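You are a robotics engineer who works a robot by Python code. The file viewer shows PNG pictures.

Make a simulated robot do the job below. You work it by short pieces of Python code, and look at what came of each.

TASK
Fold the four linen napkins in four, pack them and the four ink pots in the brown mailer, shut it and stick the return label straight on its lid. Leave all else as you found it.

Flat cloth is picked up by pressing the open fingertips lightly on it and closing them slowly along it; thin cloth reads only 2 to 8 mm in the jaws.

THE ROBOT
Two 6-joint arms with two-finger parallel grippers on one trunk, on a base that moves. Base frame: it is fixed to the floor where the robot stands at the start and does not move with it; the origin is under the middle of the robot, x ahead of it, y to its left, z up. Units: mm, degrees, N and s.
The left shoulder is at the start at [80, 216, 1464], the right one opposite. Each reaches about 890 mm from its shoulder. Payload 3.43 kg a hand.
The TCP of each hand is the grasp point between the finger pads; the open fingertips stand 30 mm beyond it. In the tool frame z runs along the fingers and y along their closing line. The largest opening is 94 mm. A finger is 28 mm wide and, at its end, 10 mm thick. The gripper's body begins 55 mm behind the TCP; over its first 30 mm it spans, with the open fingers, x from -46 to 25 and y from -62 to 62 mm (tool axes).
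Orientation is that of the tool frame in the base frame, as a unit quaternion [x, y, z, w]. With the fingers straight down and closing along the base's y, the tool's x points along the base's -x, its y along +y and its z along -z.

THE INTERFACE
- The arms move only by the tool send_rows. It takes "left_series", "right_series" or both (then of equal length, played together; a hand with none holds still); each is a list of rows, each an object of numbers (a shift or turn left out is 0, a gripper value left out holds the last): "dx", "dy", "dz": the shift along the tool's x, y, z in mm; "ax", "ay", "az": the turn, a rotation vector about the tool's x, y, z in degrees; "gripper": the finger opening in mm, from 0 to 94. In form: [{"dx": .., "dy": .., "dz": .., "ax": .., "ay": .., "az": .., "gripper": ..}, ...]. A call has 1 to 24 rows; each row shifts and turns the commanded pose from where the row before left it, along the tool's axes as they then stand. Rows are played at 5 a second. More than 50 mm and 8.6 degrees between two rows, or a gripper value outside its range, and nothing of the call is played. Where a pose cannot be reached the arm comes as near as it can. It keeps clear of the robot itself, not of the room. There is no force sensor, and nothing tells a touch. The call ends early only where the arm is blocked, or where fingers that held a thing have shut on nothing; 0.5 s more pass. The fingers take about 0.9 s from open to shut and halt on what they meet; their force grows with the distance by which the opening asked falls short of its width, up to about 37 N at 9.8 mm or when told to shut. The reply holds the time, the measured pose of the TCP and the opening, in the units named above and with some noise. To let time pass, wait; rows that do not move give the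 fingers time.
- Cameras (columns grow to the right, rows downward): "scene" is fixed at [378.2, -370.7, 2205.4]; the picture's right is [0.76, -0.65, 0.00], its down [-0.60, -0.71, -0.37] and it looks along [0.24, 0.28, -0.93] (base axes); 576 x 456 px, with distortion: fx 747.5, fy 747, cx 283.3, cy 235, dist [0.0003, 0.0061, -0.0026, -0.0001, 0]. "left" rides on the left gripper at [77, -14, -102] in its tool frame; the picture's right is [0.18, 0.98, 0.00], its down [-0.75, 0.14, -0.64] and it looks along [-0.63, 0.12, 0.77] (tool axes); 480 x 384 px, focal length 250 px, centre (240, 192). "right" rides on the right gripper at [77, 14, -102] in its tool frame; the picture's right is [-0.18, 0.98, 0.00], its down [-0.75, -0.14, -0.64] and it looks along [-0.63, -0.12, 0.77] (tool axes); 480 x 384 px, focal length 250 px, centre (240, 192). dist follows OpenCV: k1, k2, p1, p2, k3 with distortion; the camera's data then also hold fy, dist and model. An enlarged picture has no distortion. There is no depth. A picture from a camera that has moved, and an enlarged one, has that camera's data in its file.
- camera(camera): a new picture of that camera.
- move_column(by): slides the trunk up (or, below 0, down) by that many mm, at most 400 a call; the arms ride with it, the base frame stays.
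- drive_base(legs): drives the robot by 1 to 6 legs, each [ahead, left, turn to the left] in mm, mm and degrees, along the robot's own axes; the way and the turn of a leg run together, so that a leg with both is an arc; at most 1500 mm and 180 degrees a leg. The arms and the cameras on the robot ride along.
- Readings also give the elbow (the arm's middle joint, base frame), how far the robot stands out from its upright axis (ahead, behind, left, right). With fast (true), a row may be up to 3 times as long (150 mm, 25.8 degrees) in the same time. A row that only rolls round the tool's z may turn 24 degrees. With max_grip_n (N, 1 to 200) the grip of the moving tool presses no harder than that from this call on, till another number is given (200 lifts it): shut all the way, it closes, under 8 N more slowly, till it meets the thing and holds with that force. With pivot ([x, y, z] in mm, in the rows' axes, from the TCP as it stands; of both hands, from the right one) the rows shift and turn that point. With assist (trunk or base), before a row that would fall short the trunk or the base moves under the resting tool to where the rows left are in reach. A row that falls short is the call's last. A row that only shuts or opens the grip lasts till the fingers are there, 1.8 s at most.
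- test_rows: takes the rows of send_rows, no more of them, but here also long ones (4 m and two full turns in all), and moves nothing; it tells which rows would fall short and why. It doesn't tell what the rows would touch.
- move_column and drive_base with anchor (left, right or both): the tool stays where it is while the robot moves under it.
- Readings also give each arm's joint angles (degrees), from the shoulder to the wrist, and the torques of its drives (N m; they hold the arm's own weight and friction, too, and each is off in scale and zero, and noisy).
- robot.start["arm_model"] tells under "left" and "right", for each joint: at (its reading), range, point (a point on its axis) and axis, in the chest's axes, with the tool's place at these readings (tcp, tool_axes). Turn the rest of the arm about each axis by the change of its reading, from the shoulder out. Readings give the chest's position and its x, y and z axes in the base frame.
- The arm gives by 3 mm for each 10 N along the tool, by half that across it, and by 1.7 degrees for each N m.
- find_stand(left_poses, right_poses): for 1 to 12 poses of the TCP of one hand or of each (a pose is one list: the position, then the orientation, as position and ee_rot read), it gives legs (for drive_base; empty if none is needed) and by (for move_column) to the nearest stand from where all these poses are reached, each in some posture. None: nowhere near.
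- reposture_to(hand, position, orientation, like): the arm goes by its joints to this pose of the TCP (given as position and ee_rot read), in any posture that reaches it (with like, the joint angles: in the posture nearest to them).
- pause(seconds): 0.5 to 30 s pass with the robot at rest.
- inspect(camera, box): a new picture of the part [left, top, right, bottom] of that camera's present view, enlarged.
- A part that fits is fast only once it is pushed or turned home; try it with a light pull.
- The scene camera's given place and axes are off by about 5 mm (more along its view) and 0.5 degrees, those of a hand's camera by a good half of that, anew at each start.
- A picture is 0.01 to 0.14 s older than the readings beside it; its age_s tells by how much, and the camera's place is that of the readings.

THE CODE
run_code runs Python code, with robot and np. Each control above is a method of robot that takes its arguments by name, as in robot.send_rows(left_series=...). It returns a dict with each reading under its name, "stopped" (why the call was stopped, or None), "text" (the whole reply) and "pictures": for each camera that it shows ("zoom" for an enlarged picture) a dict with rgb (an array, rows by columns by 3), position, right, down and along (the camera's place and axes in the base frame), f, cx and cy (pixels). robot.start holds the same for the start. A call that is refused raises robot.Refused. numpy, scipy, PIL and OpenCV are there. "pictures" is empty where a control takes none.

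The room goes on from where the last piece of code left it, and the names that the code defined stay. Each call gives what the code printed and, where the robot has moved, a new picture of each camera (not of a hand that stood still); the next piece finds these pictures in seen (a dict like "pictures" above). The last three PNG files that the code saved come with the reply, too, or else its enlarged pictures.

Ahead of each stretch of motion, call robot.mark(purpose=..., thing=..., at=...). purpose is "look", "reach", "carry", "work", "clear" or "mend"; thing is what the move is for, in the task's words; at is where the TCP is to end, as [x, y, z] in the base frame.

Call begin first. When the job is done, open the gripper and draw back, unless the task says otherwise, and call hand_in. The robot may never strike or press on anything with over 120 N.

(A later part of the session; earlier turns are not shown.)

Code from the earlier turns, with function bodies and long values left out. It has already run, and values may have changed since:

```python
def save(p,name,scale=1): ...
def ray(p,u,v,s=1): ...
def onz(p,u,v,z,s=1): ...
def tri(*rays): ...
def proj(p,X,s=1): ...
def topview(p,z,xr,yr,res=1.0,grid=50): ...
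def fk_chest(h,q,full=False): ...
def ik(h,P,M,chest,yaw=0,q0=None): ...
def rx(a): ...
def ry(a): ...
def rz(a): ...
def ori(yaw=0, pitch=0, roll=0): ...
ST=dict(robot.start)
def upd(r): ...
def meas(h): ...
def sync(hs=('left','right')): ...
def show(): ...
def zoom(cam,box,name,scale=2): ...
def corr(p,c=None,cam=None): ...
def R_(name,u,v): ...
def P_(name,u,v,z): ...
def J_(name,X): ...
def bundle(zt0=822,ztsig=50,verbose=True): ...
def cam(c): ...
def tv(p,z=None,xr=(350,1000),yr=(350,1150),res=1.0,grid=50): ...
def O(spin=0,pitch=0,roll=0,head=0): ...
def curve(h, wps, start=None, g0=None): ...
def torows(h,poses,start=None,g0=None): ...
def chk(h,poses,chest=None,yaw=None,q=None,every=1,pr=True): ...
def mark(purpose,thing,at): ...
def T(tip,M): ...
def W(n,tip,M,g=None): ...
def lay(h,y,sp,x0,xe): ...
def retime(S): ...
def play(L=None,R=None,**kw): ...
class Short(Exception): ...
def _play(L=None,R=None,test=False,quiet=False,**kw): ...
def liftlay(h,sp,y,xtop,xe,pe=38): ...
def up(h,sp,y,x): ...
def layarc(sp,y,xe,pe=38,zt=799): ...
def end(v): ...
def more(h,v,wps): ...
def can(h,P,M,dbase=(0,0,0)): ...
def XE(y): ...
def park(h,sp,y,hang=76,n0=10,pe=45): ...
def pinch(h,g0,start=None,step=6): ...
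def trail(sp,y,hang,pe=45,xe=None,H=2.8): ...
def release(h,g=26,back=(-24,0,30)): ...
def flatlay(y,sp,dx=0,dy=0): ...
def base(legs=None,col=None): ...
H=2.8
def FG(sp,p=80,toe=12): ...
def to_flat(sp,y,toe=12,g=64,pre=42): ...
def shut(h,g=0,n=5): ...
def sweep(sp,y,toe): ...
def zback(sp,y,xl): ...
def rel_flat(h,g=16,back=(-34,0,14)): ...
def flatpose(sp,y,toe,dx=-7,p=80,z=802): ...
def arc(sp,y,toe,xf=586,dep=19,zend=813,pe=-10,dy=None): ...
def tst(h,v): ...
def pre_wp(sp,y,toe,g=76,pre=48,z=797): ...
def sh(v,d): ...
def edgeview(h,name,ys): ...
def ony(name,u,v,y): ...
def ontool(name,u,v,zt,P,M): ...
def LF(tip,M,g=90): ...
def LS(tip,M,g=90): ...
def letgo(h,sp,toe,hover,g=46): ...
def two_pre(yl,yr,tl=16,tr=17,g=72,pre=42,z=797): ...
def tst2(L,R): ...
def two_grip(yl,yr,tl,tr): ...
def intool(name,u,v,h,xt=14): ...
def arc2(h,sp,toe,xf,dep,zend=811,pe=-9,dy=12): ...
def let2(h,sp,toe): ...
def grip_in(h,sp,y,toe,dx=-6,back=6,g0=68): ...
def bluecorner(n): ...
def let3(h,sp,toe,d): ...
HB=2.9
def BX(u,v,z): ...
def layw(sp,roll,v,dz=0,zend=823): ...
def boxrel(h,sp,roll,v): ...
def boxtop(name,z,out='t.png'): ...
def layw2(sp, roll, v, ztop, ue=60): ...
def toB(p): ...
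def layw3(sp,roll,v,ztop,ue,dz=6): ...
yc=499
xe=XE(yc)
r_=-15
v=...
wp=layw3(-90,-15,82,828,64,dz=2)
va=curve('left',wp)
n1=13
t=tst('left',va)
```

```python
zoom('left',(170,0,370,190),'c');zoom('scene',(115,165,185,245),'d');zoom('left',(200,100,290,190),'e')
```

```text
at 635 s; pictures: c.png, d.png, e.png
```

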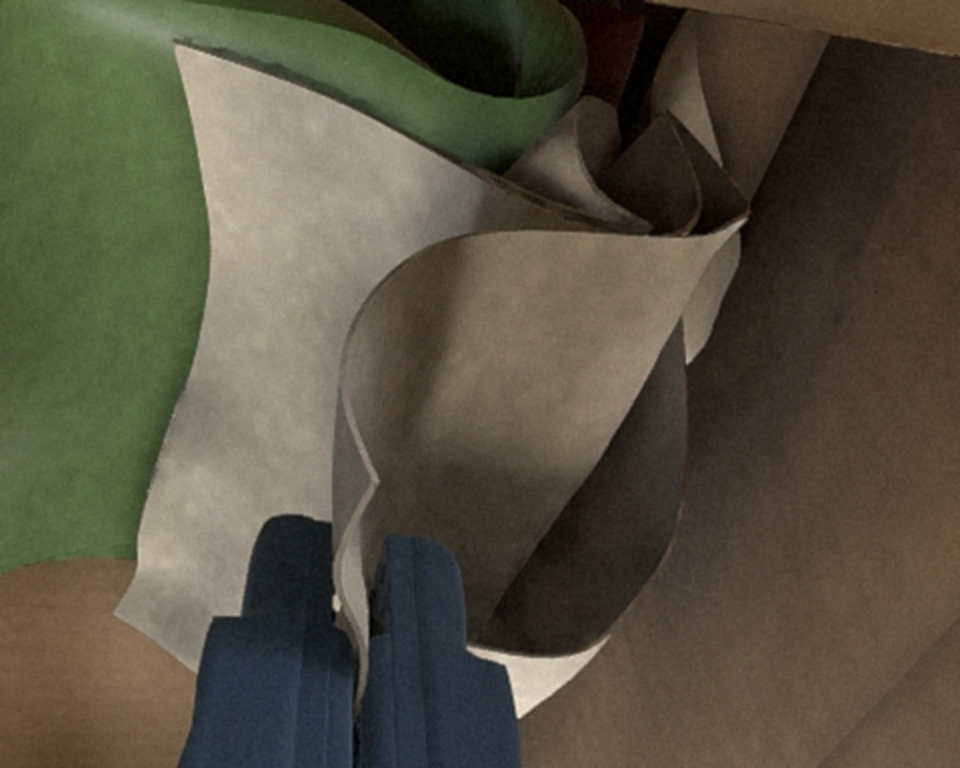

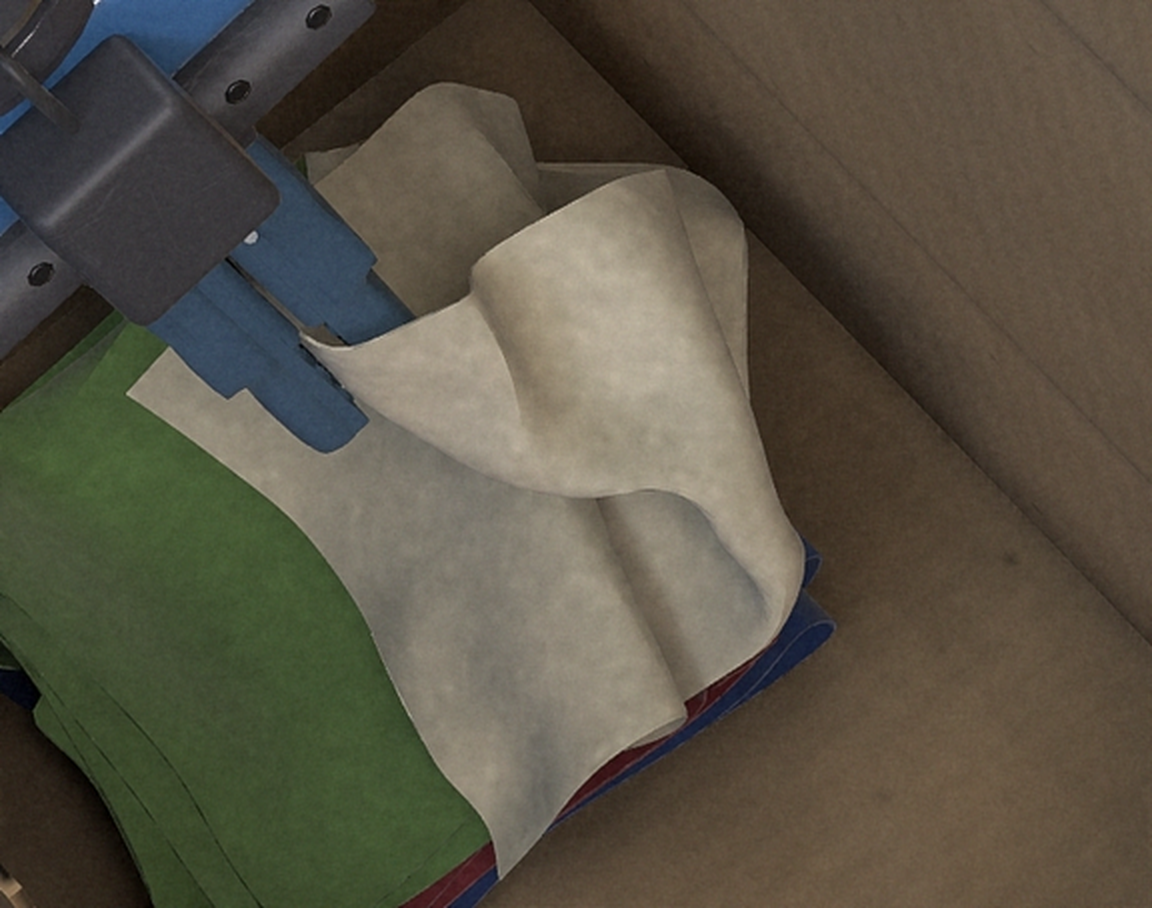

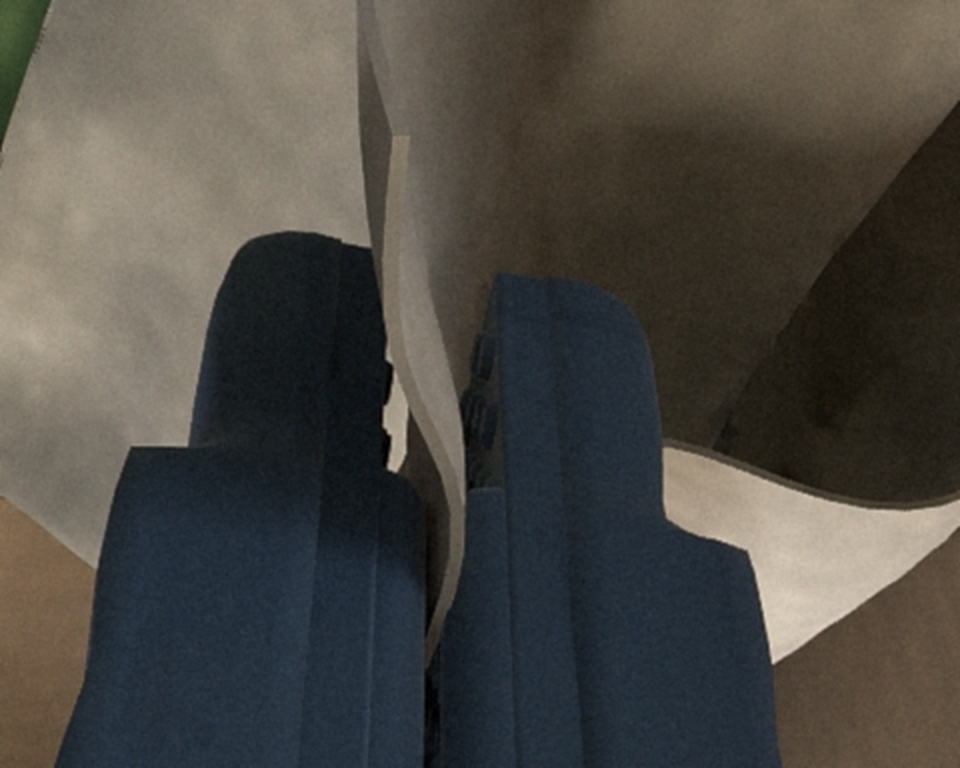

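```python
import linecache, time
ks=[k for k in linecache.cache if not k.startswith('/') or 'tmp' in k]
print(len(ks),ks[:3],ks[-3:],boxrel.__code__.co_filename)
```

```text
188 ['code0', 'code1', 'code2'] ['code185', 'code186', 'code187'] code164
at 635 s; pictures: none, as the robot has not moved
```

```python
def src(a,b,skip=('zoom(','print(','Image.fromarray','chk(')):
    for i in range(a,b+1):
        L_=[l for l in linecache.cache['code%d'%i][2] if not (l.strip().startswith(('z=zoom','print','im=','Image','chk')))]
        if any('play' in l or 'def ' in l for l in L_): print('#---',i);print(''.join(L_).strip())
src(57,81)
```

```text
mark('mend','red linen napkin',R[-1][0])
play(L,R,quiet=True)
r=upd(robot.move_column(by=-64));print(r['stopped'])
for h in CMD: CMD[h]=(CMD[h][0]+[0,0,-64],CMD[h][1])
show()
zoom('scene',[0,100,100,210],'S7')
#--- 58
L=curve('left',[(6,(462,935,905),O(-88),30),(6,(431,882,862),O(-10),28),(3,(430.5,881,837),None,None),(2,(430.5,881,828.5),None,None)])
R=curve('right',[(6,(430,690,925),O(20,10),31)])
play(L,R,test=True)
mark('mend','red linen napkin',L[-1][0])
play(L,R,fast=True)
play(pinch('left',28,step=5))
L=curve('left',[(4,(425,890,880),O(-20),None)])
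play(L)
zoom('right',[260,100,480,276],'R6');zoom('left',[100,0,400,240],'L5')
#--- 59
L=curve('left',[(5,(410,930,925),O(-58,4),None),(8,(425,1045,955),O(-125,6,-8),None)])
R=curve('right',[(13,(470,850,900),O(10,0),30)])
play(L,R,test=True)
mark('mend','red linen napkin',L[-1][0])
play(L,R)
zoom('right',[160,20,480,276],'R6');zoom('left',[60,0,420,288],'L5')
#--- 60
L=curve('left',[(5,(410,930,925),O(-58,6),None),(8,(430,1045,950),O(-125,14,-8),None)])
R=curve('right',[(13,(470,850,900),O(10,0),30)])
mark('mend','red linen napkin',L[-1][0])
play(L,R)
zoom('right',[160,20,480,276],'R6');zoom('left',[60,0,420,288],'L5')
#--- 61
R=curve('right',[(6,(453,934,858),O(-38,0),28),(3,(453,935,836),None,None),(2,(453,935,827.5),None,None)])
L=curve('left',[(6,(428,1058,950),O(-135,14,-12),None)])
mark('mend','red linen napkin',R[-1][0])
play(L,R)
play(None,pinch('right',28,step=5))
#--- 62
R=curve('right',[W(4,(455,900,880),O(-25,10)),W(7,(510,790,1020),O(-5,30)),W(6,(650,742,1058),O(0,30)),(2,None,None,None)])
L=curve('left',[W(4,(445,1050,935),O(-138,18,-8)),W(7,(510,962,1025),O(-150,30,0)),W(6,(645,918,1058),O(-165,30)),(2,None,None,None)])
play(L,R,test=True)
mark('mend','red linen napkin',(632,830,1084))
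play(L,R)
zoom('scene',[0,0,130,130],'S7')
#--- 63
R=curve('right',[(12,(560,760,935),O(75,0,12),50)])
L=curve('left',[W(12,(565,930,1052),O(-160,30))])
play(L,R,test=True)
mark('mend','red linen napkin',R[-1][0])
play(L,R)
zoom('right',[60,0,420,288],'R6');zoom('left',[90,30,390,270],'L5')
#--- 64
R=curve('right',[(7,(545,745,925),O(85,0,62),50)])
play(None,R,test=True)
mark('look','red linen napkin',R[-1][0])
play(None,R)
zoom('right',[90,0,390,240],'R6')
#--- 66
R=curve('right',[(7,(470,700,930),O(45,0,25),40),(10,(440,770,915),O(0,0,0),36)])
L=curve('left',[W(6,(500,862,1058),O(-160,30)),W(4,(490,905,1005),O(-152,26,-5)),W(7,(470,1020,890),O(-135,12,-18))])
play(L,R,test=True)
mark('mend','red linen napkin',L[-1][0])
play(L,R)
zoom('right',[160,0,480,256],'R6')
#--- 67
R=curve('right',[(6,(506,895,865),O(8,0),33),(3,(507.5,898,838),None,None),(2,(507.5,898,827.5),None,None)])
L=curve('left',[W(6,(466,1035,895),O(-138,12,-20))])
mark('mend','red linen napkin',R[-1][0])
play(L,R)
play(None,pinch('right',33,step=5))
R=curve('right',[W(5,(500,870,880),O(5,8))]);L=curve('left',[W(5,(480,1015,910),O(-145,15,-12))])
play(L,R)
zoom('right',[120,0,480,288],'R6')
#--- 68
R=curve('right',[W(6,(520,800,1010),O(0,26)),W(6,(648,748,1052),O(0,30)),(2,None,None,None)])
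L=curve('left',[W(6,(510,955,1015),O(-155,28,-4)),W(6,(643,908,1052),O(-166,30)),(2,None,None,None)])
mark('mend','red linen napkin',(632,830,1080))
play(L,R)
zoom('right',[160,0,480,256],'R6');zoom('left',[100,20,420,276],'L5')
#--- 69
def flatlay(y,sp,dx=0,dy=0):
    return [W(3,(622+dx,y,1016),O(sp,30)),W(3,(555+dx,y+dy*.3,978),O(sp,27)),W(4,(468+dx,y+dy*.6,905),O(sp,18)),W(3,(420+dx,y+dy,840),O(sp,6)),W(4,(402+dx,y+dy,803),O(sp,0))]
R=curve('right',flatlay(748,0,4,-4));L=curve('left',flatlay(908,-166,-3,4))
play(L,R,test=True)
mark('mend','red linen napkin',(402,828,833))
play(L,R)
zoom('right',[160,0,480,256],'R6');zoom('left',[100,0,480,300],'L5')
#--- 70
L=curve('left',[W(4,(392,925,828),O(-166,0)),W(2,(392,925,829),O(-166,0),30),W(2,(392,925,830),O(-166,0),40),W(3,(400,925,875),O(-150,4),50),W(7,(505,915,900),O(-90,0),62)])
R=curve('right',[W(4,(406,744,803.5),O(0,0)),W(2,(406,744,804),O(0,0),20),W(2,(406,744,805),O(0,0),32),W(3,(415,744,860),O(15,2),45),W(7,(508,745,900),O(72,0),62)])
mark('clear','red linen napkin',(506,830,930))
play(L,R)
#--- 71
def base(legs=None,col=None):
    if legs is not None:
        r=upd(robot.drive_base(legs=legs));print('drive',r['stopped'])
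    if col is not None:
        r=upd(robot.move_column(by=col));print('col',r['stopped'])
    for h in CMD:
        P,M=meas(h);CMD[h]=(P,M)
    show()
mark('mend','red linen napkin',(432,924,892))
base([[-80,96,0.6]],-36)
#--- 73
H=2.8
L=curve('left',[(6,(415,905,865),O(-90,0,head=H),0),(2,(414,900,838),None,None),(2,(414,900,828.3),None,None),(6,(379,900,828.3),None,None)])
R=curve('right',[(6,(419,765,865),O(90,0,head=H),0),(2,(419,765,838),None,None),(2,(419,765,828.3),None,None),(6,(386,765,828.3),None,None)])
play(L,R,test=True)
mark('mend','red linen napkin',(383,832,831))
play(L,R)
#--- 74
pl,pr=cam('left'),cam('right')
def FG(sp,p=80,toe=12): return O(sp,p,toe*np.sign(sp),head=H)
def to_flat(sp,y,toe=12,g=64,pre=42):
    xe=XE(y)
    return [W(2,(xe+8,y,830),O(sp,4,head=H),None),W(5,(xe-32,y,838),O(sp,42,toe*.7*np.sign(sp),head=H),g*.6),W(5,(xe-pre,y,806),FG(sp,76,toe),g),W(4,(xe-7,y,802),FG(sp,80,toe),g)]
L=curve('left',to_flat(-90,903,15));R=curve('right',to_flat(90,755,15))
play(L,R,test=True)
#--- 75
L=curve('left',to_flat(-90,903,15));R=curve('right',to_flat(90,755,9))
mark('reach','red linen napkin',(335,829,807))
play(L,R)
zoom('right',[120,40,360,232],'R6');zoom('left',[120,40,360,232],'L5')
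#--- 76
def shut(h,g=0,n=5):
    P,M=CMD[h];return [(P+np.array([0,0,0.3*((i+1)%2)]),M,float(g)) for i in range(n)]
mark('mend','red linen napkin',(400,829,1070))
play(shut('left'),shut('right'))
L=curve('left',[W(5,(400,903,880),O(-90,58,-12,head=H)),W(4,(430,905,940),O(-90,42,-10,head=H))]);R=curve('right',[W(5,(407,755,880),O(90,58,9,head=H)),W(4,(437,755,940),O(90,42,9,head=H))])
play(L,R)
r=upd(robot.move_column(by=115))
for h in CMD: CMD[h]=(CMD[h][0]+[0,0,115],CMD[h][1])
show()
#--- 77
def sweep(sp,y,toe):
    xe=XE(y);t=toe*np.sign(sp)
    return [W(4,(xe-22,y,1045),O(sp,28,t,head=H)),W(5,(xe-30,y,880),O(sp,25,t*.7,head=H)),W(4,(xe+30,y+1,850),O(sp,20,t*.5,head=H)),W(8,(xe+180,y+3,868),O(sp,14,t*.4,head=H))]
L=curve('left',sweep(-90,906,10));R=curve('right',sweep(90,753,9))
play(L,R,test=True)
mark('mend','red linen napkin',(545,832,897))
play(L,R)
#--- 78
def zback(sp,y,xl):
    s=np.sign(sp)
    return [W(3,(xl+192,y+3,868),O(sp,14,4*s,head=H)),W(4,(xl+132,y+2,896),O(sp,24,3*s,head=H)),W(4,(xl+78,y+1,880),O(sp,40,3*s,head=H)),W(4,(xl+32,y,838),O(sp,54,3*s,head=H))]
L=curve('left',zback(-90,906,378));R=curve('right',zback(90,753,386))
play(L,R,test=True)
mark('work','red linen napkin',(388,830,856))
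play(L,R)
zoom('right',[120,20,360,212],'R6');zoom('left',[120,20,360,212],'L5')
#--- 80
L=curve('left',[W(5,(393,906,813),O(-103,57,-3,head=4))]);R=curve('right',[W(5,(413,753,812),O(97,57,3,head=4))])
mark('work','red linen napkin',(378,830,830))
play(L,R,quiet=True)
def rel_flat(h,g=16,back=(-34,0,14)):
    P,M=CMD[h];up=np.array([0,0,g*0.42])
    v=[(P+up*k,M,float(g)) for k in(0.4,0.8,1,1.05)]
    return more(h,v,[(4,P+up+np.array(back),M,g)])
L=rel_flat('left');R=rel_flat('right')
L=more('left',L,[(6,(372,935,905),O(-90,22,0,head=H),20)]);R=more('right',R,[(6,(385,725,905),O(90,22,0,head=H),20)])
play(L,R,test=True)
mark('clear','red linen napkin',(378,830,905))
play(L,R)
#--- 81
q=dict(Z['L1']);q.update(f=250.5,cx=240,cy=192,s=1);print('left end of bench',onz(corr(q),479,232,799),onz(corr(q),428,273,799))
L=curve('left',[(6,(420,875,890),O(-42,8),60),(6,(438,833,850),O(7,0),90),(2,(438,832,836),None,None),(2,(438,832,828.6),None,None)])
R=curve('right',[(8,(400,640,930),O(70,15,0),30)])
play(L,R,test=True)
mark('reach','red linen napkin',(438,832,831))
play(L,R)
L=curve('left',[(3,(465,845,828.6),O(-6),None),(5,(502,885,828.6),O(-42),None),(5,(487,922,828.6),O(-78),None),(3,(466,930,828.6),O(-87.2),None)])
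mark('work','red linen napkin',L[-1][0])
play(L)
at 635 s; pictures: none, as the robot has not moved
```

```python
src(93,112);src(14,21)
import os,glob
print(sorted(os.path.basename(f) for f in glob.glob('*.png')));print(os.getcwd())
```

```text
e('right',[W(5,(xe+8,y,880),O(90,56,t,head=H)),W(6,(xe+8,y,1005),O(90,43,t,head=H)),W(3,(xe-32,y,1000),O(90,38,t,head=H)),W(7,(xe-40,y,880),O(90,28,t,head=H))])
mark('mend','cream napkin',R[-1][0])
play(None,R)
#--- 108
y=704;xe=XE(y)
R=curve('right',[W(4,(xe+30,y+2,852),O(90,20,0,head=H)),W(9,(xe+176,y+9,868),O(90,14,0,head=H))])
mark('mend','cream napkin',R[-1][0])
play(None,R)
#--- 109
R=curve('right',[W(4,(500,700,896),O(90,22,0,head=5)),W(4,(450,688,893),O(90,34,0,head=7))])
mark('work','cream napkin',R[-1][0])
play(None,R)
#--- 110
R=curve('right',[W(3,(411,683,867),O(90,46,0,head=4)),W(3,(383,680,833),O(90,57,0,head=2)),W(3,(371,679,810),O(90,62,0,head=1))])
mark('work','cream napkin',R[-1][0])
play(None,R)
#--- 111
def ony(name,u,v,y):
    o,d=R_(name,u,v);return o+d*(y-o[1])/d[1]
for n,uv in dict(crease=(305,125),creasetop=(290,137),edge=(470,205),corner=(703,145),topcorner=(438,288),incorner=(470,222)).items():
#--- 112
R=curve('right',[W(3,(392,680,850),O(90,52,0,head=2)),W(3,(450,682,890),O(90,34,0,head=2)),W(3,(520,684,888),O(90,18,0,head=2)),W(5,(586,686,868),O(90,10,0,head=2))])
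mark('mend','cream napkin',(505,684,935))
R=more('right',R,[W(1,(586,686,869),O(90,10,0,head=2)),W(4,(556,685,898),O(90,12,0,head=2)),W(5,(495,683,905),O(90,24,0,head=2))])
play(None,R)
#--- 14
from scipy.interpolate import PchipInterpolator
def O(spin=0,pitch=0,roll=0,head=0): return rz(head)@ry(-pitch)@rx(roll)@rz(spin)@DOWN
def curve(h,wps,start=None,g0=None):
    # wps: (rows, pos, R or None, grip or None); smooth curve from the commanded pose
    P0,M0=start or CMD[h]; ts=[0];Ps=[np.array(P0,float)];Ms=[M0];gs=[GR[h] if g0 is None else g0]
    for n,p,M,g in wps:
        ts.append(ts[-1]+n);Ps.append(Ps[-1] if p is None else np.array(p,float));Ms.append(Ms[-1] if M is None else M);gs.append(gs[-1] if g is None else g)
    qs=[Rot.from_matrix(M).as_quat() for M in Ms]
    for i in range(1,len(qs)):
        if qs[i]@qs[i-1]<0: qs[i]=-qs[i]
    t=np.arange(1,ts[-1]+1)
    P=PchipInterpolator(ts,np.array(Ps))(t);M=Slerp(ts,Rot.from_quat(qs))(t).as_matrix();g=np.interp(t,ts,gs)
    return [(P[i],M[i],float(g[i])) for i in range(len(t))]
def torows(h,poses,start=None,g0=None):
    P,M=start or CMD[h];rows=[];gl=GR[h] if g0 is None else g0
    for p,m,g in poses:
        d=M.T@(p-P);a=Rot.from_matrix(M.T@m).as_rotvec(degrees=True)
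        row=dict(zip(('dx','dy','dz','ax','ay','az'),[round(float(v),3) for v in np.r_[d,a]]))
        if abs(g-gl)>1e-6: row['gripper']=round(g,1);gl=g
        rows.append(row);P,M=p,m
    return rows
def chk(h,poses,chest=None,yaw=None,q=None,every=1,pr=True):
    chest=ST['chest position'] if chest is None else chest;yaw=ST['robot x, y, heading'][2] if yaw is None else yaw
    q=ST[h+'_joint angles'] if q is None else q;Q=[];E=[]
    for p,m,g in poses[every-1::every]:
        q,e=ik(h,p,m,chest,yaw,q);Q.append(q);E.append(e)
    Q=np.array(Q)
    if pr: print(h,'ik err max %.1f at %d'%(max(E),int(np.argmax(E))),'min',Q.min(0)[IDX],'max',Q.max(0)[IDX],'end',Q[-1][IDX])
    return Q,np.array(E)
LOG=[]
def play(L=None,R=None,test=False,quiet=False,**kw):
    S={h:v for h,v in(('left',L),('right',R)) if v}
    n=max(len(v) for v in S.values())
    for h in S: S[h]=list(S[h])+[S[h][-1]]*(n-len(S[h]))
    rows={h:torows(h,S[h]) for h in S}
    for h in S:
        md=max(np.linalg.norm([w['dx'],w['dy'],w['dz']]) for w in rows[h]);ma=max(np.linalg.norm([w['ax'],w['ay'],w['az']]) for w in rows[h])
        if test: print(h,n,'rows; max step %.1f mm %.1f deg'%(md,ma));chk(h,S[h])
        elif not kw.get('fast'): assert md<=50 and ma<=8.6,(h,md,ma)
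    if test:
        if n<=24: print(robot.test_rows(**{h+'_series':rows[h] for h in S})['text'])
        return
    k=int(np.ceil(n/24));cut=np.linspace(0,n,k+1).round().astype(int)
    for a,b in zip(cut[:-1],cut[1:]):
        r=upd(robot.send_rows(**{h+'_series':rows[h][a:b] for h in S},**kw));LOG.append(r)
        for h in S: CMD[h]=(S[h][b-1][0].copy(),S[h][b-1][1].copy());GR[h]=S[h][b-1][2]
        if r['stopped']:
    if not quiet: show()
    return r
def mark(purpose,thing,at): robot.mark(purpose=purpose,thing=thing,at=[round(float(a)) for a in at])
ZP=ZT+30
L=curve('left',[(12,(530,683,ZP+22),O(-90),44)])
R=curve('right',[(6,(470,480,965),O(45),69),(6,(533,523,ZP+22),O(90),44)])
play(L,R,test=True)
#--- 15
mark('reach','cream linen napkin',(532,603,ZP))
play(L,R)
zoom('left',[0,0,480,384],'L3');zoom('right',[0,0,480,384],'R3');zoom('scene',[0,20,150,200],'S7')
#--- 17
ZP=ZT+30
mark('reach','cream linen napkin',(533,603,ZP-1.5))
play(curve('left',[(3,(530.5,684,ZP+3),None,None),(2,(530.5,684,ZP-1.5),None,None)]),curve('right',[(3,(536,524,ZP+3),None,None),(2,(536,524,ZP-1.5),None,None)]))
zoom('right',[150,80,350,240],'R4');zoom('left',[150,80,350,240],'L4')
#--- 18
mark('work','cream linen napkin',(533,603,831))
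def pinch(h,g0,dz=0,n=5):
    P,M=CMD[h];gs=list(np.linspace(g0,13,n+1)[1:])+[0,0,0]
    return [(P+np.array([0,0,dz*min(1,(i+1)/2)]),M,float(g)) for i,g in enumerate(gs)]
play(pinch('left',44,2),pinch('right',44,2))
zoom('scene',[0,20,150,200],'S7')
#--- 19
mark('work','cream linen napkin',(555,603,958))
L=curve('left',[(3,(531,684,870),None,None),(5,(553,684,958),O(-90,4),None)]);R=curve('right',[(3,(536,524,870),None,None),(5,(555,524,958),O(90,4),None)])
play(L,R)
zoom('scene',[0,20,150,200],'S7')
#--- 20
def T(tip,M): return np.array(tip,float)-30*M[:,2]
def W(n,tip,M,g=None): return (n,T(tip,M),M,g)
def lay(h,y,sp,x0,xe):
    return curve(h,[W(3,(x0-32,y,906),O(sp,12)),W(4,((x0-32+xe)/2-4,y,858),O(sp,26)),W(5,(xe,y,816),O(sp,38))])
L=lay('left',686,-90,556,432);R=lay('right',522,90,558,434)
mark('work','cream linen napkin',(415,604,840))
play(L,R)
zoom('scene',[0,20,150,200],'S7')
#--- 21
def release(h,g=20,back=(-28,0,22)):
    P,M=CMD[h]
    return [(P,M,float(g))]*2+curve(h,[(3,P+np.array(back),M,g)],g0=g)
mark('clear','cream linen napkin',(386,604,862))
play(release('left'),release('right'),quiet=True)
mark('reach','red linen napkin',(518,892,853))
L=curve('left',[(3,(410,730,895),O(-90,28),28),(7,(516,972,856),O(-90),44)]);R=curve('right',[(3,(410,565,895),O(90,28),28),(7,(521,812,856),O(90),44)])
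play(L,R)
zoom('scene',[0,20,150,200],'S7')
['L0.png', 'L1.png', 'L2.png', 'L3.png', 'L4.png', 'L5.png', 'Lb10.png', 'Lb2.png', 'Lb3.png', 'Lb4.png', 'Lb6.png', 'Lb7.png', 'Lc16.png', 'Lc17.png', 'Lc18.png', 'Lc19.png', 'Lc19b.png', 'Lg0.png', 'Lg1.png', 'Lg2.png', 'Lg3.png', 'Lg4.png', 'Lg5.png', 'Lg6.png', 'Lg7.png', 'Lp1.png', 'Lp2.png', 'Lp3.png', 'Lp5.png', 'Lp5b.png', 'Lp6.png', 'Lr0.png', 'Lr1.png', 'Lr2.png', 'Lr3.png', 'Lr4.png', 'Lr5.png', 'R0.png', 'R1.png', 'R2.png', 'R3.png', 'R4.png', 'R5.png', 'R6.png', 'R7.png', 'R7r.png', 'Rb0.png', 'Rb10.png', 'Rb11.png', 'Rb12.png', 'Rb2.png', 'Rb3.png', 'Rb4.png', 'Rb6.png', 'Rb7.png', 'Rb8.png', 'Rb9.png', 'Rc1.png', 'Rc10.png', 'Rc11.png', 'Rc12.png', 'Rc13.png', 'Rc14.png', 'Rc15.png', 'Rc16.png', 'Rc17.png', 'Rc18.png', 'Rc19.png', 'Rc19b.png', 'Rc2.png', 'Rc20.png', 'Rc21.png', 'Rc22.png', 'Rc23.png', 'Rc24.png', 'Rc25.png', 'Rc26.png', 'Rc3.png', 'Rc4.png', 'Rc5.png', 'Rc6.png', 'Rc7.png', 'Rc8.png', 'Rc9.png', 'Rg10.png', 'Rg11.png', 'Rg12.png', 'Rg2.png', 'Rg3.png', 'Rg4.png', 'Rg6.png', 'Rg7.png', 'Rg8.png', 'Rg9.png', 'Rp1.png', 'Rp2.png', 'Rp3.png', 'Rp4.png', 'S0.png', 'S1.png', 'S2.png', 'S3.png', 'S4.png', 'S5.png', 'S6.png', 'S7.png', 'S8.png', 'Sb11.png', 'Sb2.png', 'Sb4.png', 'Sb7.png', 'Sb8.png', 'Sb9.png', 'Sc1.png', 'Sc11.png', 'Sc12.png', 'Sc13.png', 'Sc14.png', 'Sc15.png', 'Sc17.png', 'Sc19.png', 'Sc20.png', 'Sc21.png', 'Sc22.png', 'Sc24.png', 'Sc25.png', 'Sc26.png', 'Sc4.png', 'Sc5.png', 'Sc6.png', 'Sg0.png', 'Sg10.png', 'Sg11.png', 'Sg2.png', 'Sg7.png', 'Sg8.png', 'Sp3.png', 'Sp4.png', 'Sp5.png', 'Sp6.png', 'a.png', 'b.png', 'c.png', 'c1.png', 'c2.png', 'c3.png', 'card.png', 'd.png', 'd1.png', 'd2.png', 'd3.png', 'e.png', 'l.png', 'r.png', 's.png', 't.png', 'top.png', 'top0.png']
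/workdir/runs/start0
at 635 s; pictures: none, as the robot has not moved
```

```python
v=curve('left',[W(5,BX(116,84,950),O(-90,24,-15,head=HB)),W(6,BX(112,88,1075),O(-90,46,-12,head=HB)),W(6,BX(95,80,1205),O(-90,64,-10,head=HB))])
Q,E=chk('left',v);print(tst('left',v))
for (p,m,g),q in zip(v,Q): print((p+30*m[:,2]).round(),q.round(),round(g))
```

```text
left ik err max 0.0 at 15 min [-47.3  27.7  73.3 -34.7 -87.8 -64.1] max [-32.4  31.3 114.9   4.6 -85.  -56.1] end [-47.3  30.4 114.9 -34.7 -87.5 -64.1]
every row is in reach
[552. 290. 893.] [-32.  31.   0.  73.   5. -85. -56.] 0
[556. 290. 906.] [-33.  31.   0.  76.   3. -85. -56.] 0
[559. 289. 919.] [-33.  30.   0.  79.   1. -85. -56.] 0
[562. 289. 934.] [-34.  30.   0.  82.  -0. -86. -56.] 0
[563. 288. 950.] [-34.  29.   0.  85.  -2. -86. -56.] 0
[564. 288. 968.] [-35.  29.   0.  88.  -5. -86. -56.] 0
[564. 287. 988.] [-37.  28.   0.  91.  -8. -86. -56.] 0
[ 564.  286. 1009.] [-38.  28.   0.  95. -11. -87. -56.] 0
[ 562.  285. 1031.] [-39.  28.   0.  98. -14. -87. -56.] 0
[ 561.  284. 1053.] [-40.  28.   0. 100. -17. -87. -57.] 0
[ 559.  284. 1075.] [-42.  28.   0. 103. -20. -87. -58.] 0
[ 557.  285. 1096.] [-43.  28.   0. 105. -23. -87. -58.] 0
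[ 555.  285. 1118.] [-44.  28.   0. 107. -25. -88. -59.] 0
[ 552.  286. 1139.] [-45.  29.   0. 109. -28. -88. -60.] 0
[ 549.  288. 1161.] [-46.  29.   0. 111. -30. -88. -61.] 0
[ 546.  289. 1183.] [-46.  30.   0. 113. -32. -88. -63.] 0
[ 542.  291. 1205.] [-47.  30.   0. 115. -35. -88. -64.] 0
at 640 s; pictures: scene
```

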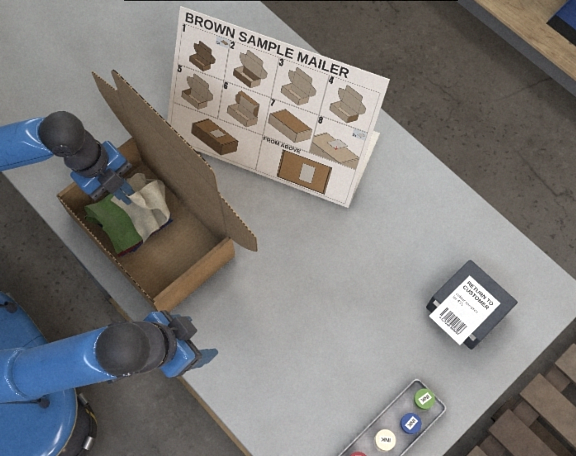

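```python
mark('mend','cream napkin',end(v)[0])
play(L=v)
zoom('scene',(60,60,240,280),'b')
```

```text
left [ 514.9  293.3 1218.5] err [-0.2 -2.   0.5] rot [-0.2 -0.   0.2] gap 5.3 q [-47.4  30.5   0.  114.8 -34.9 -87.5 -64.2] tq [-0.95, 17.87, -0.11, 4.47, -0.4, 0.93, -0.07]
right [ 456.9  -50.7 1011.3] err [-0.2 -0.7 -0.4] rot [0. 0. 0.] gap 61.9 q [  37.9   17.     0.   112.    16.3 -107.1  -30.1] tq [-0.15, 12.3, -0.68, 5.6, 0.27, 0.56, -0.06]
t 645.0 base [-36.4, 421.6, 0.0] chest [-37.1, 419.3, 1359.9] stopped None
at 646 s; pictures: scene, left, b.png
```

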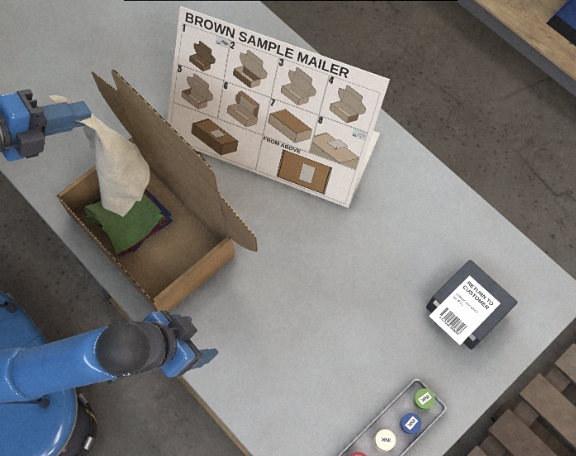

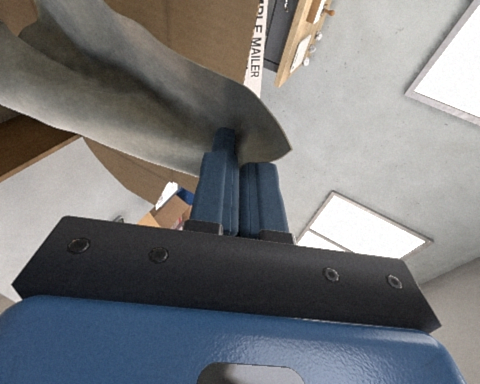

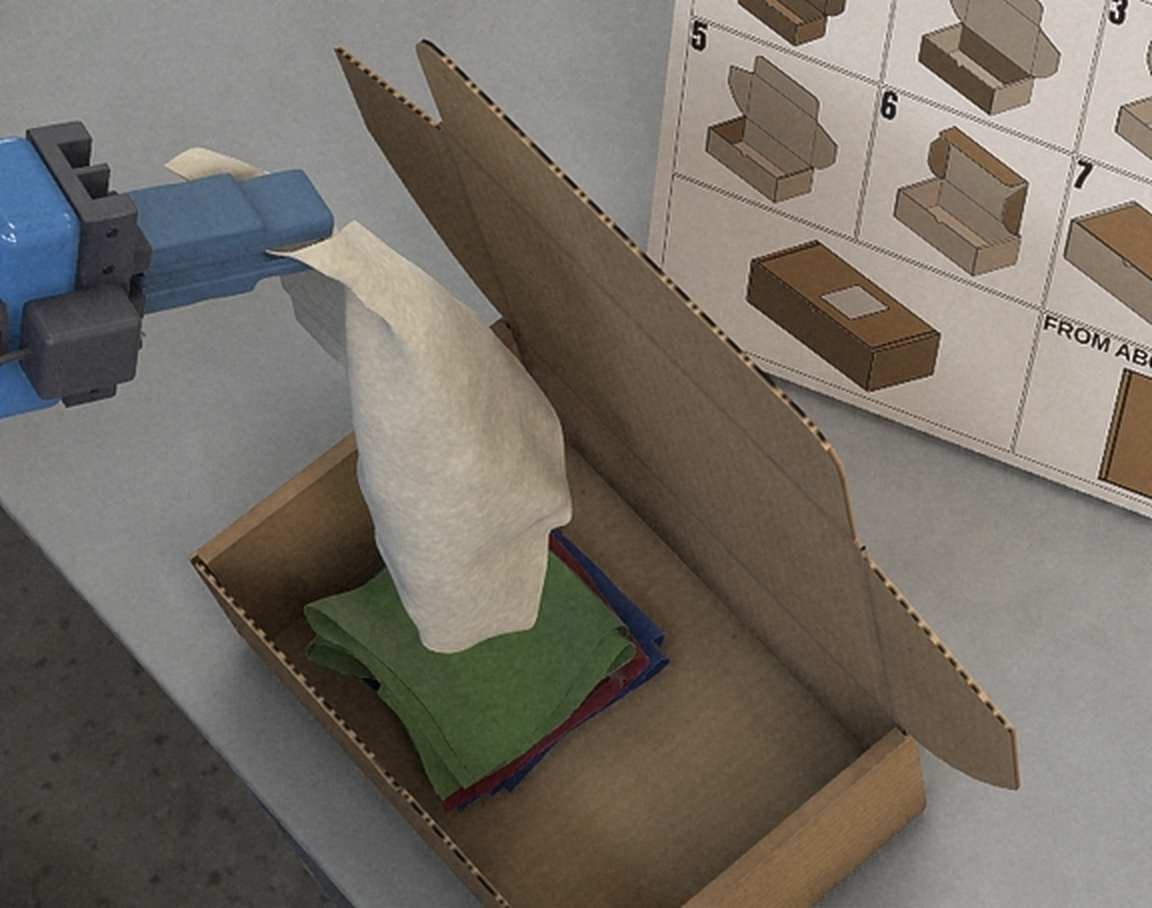

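```python
zoom('left',(0,0,300,240),'a');zoom('scene',(70,90,170,230),'b');zoom('right',(0,0,480,384),'c')
```

```text
at 653 s; pictures: a.png, b.png, c.png
```

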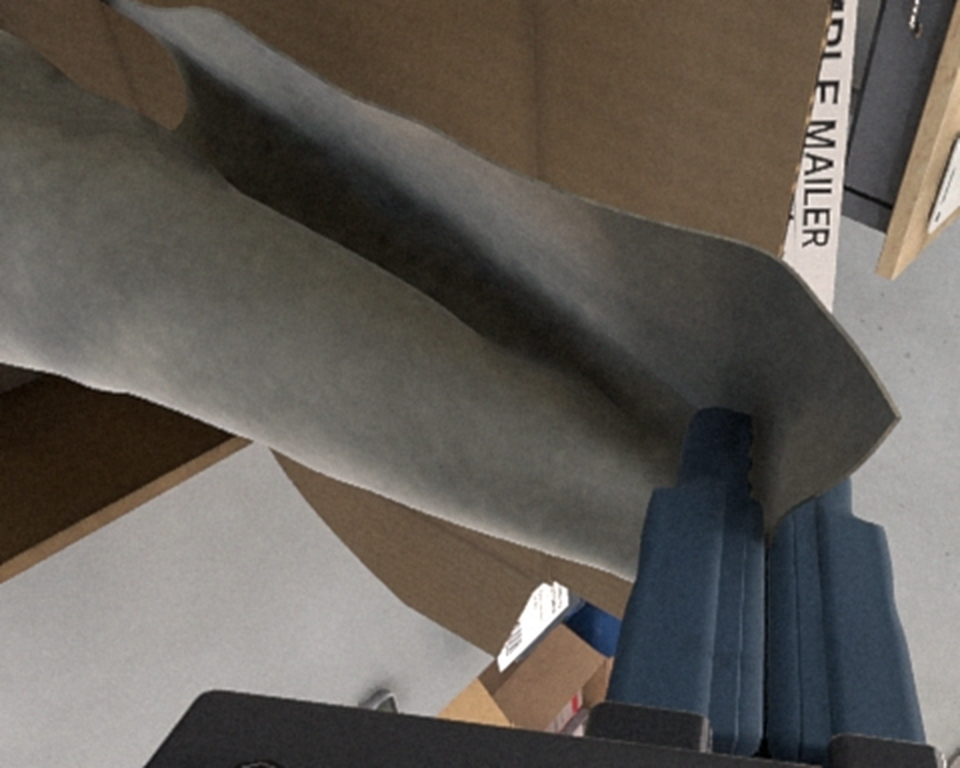

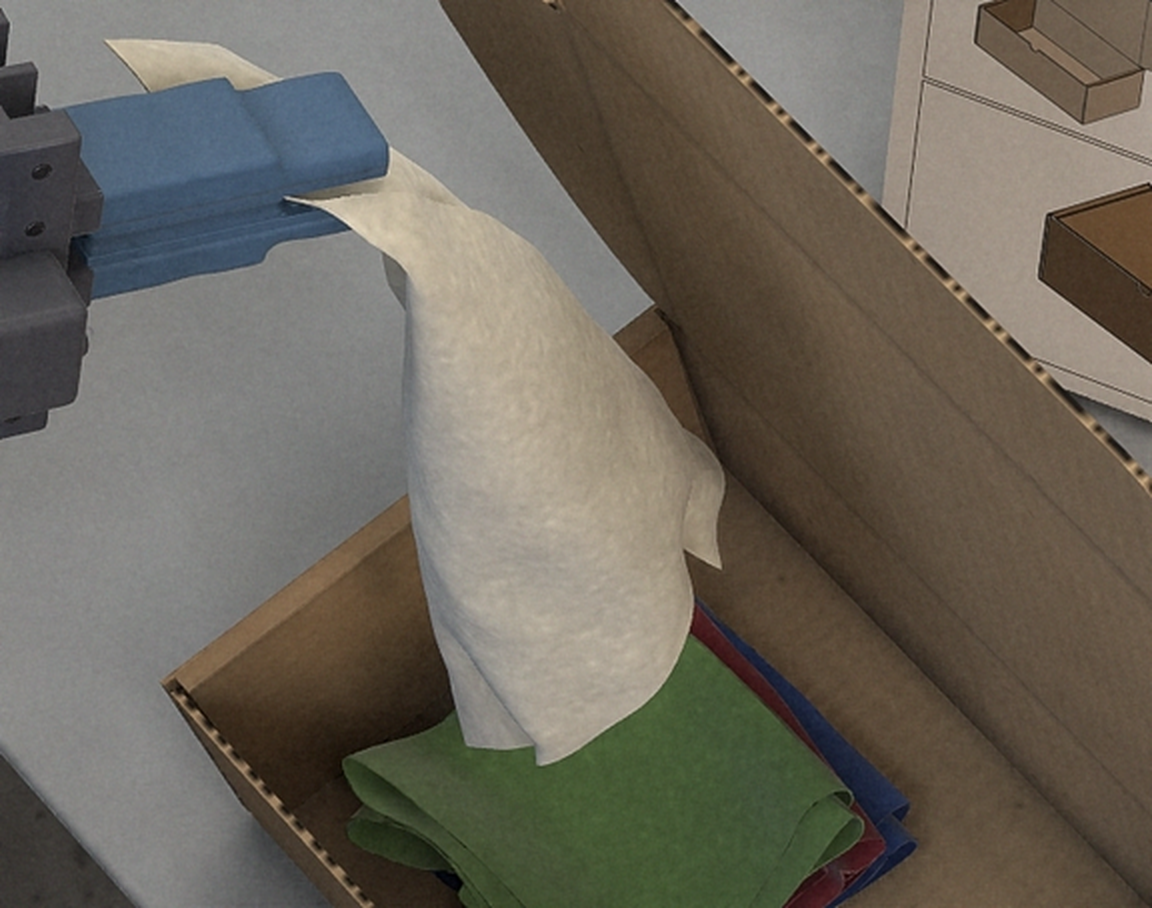

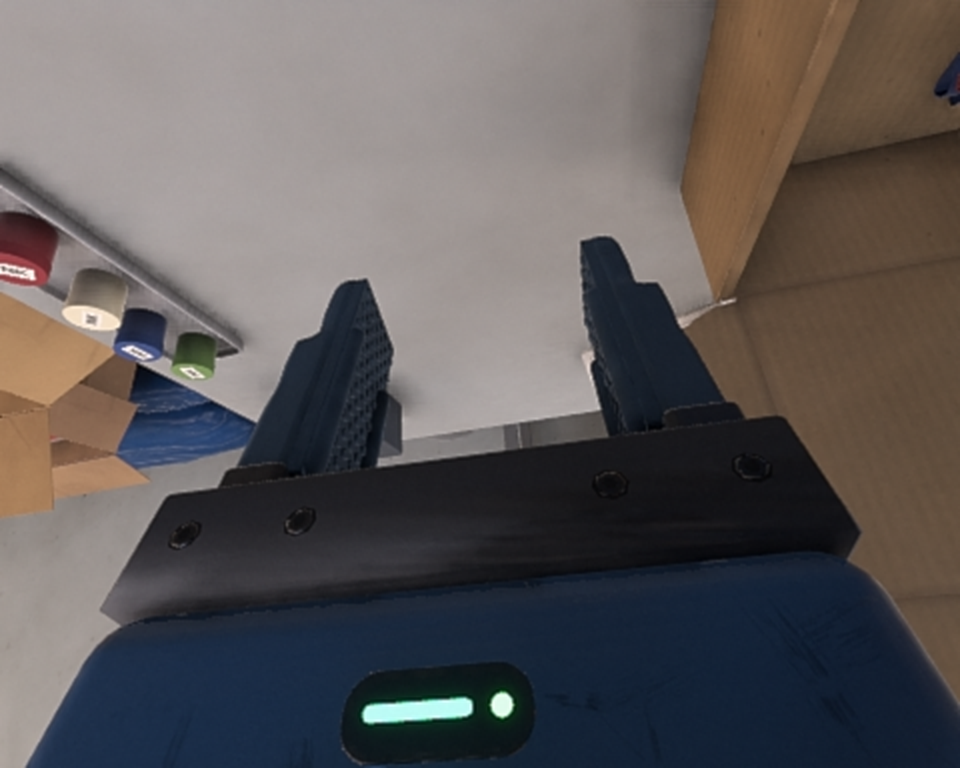

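```python
for n,uv in dict(B=(540,765),C=(468,745),D=(720,568),h=(412,480)).items():
    print(n,[P_('b',*uv,z).round() for z in (920,970,1030,1100)])
ch=np.array([-36.8,648,1360.])
ql=ST['left_joint angles'];qr=ST['right_joint angles']
for tip,M in [((470,690,1135),O(-90,64,-10,head=H)),((470,690,1135),O(-90,50,-10,head=H))]:
    q,e=ik('left',T(tip,M),M,ch,0,ql);print(q.round(),e)
for tip,M in [((420,640,960),O(0,75,0,head=30)),((450,660,960),O(0,75,0,head=30)),((450,660,960),O(0,75,0,head=50)),((450,660,960),O(0,75,0,head=15)),((450,540,1060),O(90,50,10,head=H))]:
    q,e=ik('right',T(tip,M),M,ch,0,qr);print(q.round(),e)
```

```text
B [array([508., 270., 920.]), array([503., 245., 970.]), array([ 497.,  215., 1030.]), array([ 490.,  180., 1100.])]
C [array([496., 288., 920.]), array([491., 263., 970.]), array([ 486.,  232., 1030.]), array([ 480.,  197., 1100.])]
D [array([586., 288., 920.]), array([578., 262., 970.]), array([ 568.,  232., 1030.]), array([ 557.,  196., 1100.])]
h [array([533., 370., 920.]), array([527., 342., 970.]), array([ 520.,  307., 1030.]), array([ 511.,  267., 1100.])]
[-33.   1.   0. 143. -23. -83. -71.] 4.0338838555530465e-08
[ -30.   12.    0.  142.  -16. -105.  -73.] 3.502075706488586e-11
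[-28. -24.   0. 122.   6. -23.  -6.] 9.102573799614106e-09
[-28. -19.   0. 118.   4. -25.  -4.] 4.007667076807661e-11
[-12. -14.   0. 115.  57. -46. -58.] 1.3897374678734167e-10
[-42. -16.   0. 116. -47. -37.  48.] 3.041647253907483e-13
[-14.  -6.   0. 144.   1. -88. -83.] 4.63971487416183e-13
at 653 s; pictures: none, as the robot has not moved
```

```python
mark('mend','cream napkin',(490,690,1155))
base([[0,228,0]])
upd(robot.pause(seconds=0.5));sync()
L=curve('left',[W(12,(515,690,1140),O(-90,62,-10,head=H))])
R=curve('right',[W(6,(460,390,1000),O(0,50,0,head=22),62),W(8,(425,590,965),O(0,76,0,head=45),70)])
chk('left',L);chk('right',R);L=L+[L[-1]]*2;print(tst2(L,R))
```

```text
drive None
left [ 515.8  523.2 1218.2] err [0. 0. 0.] rot [0. 0. 0.] gap 5.3 q [-47.3  30.4   0.  115.  -34.8 -87.5 -64.3] tq [-0.78, 17.0, -0.32, 4.62, -0.17, 1.14, -0.01]
right [ 458.6  177.7 1012.3] err [0. 0. 0.] rot [0. 0. 0.] gap 61.9 q [  37.9   17.     0.   112.    16.3 -107.1  -30.1] tq [-0.11, 12.27, -0.67, 5.68, 0.16, 0.6, -0.05]
t 656.0 base [-35.5, 646.7, -0.2] chest [-36.4, 647.3, 1359.9] stopped None
left ik err max 0.0 at 9 min [-46.    8.4 117.4 -33.8 -88.  -74. ] max [-27.5  28.5 137.3 -17.  -84.9 -65. ] end [-27.5   8.4 137.3 -17.  -84.9 -74. ]
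right ik err max 0.0 at 13 min [  -0.4  -21.5  117.5   19.6 -105.5  -65.4] max [ 35.5  12.7 133.4  63.2 -50.  -29.7] end [ -0.4 -21.5 120.4  63.2 -50.  -65.4]
every row is in reach
at 658 s; pictures: scene, right, left
```

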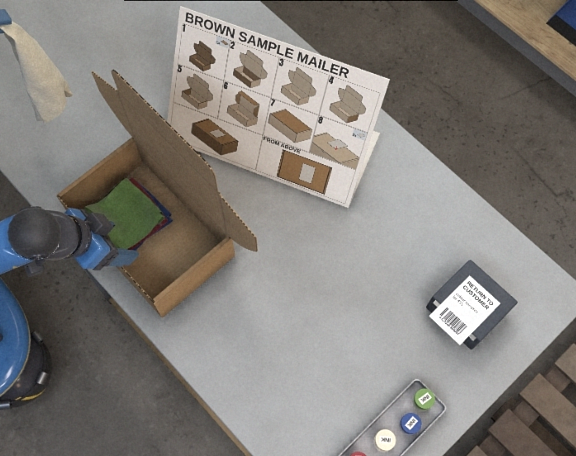

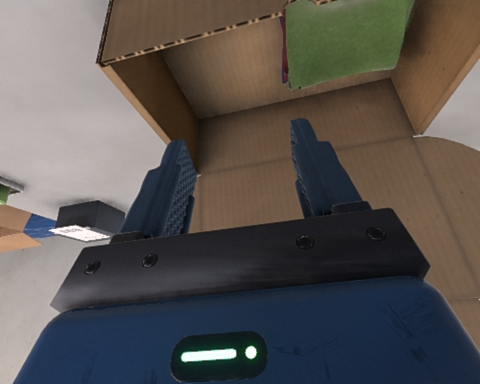

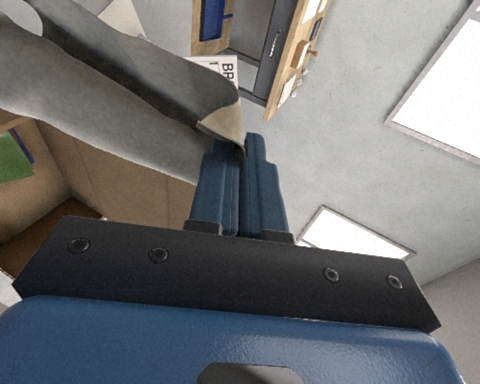

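```python
zoom('right',(0,0,480,384),'Rbx1')
zoom('scene',(0,0,110,130),'b')
mark('mend','cream napkin',R[-1][0])
play(L,R)
upd(robot.pause(seconds=1.5))
zoom('right',(60,0,420,288),'c');zoom('left',(0,0,300,240),'a')
```

```text
left [ 488.5  695.5 1153.7] err [-0.2  1.6 -0.2] rot [0.  0.2 0. ] gap 5.3 q [-27.6   8.4   0.  137.3 -17.2 -84.8 -74. ] tq [-0.83, 10.7, -0.77, 4.85, -0.09, 0.97, -0.06]
right [404.3 571.6 972.8] err [-0.1  2.2  0.5] rot [0.1 0.1 0.1] gap 68.9 q [ -0.6 -21.7   0.  120.7  62.8 -49.6 -64.9] tq [0.15, 2.0, -0.66, 7.12, 0.83, 0.57, -0.06]
t 668.1 base [-35.5, 646.4, -0.2] chest [-36.4, 644.9, 1359.9] stopped None
at 672 s; pictures: scene, right, left, b.png, c.png, a.png
```

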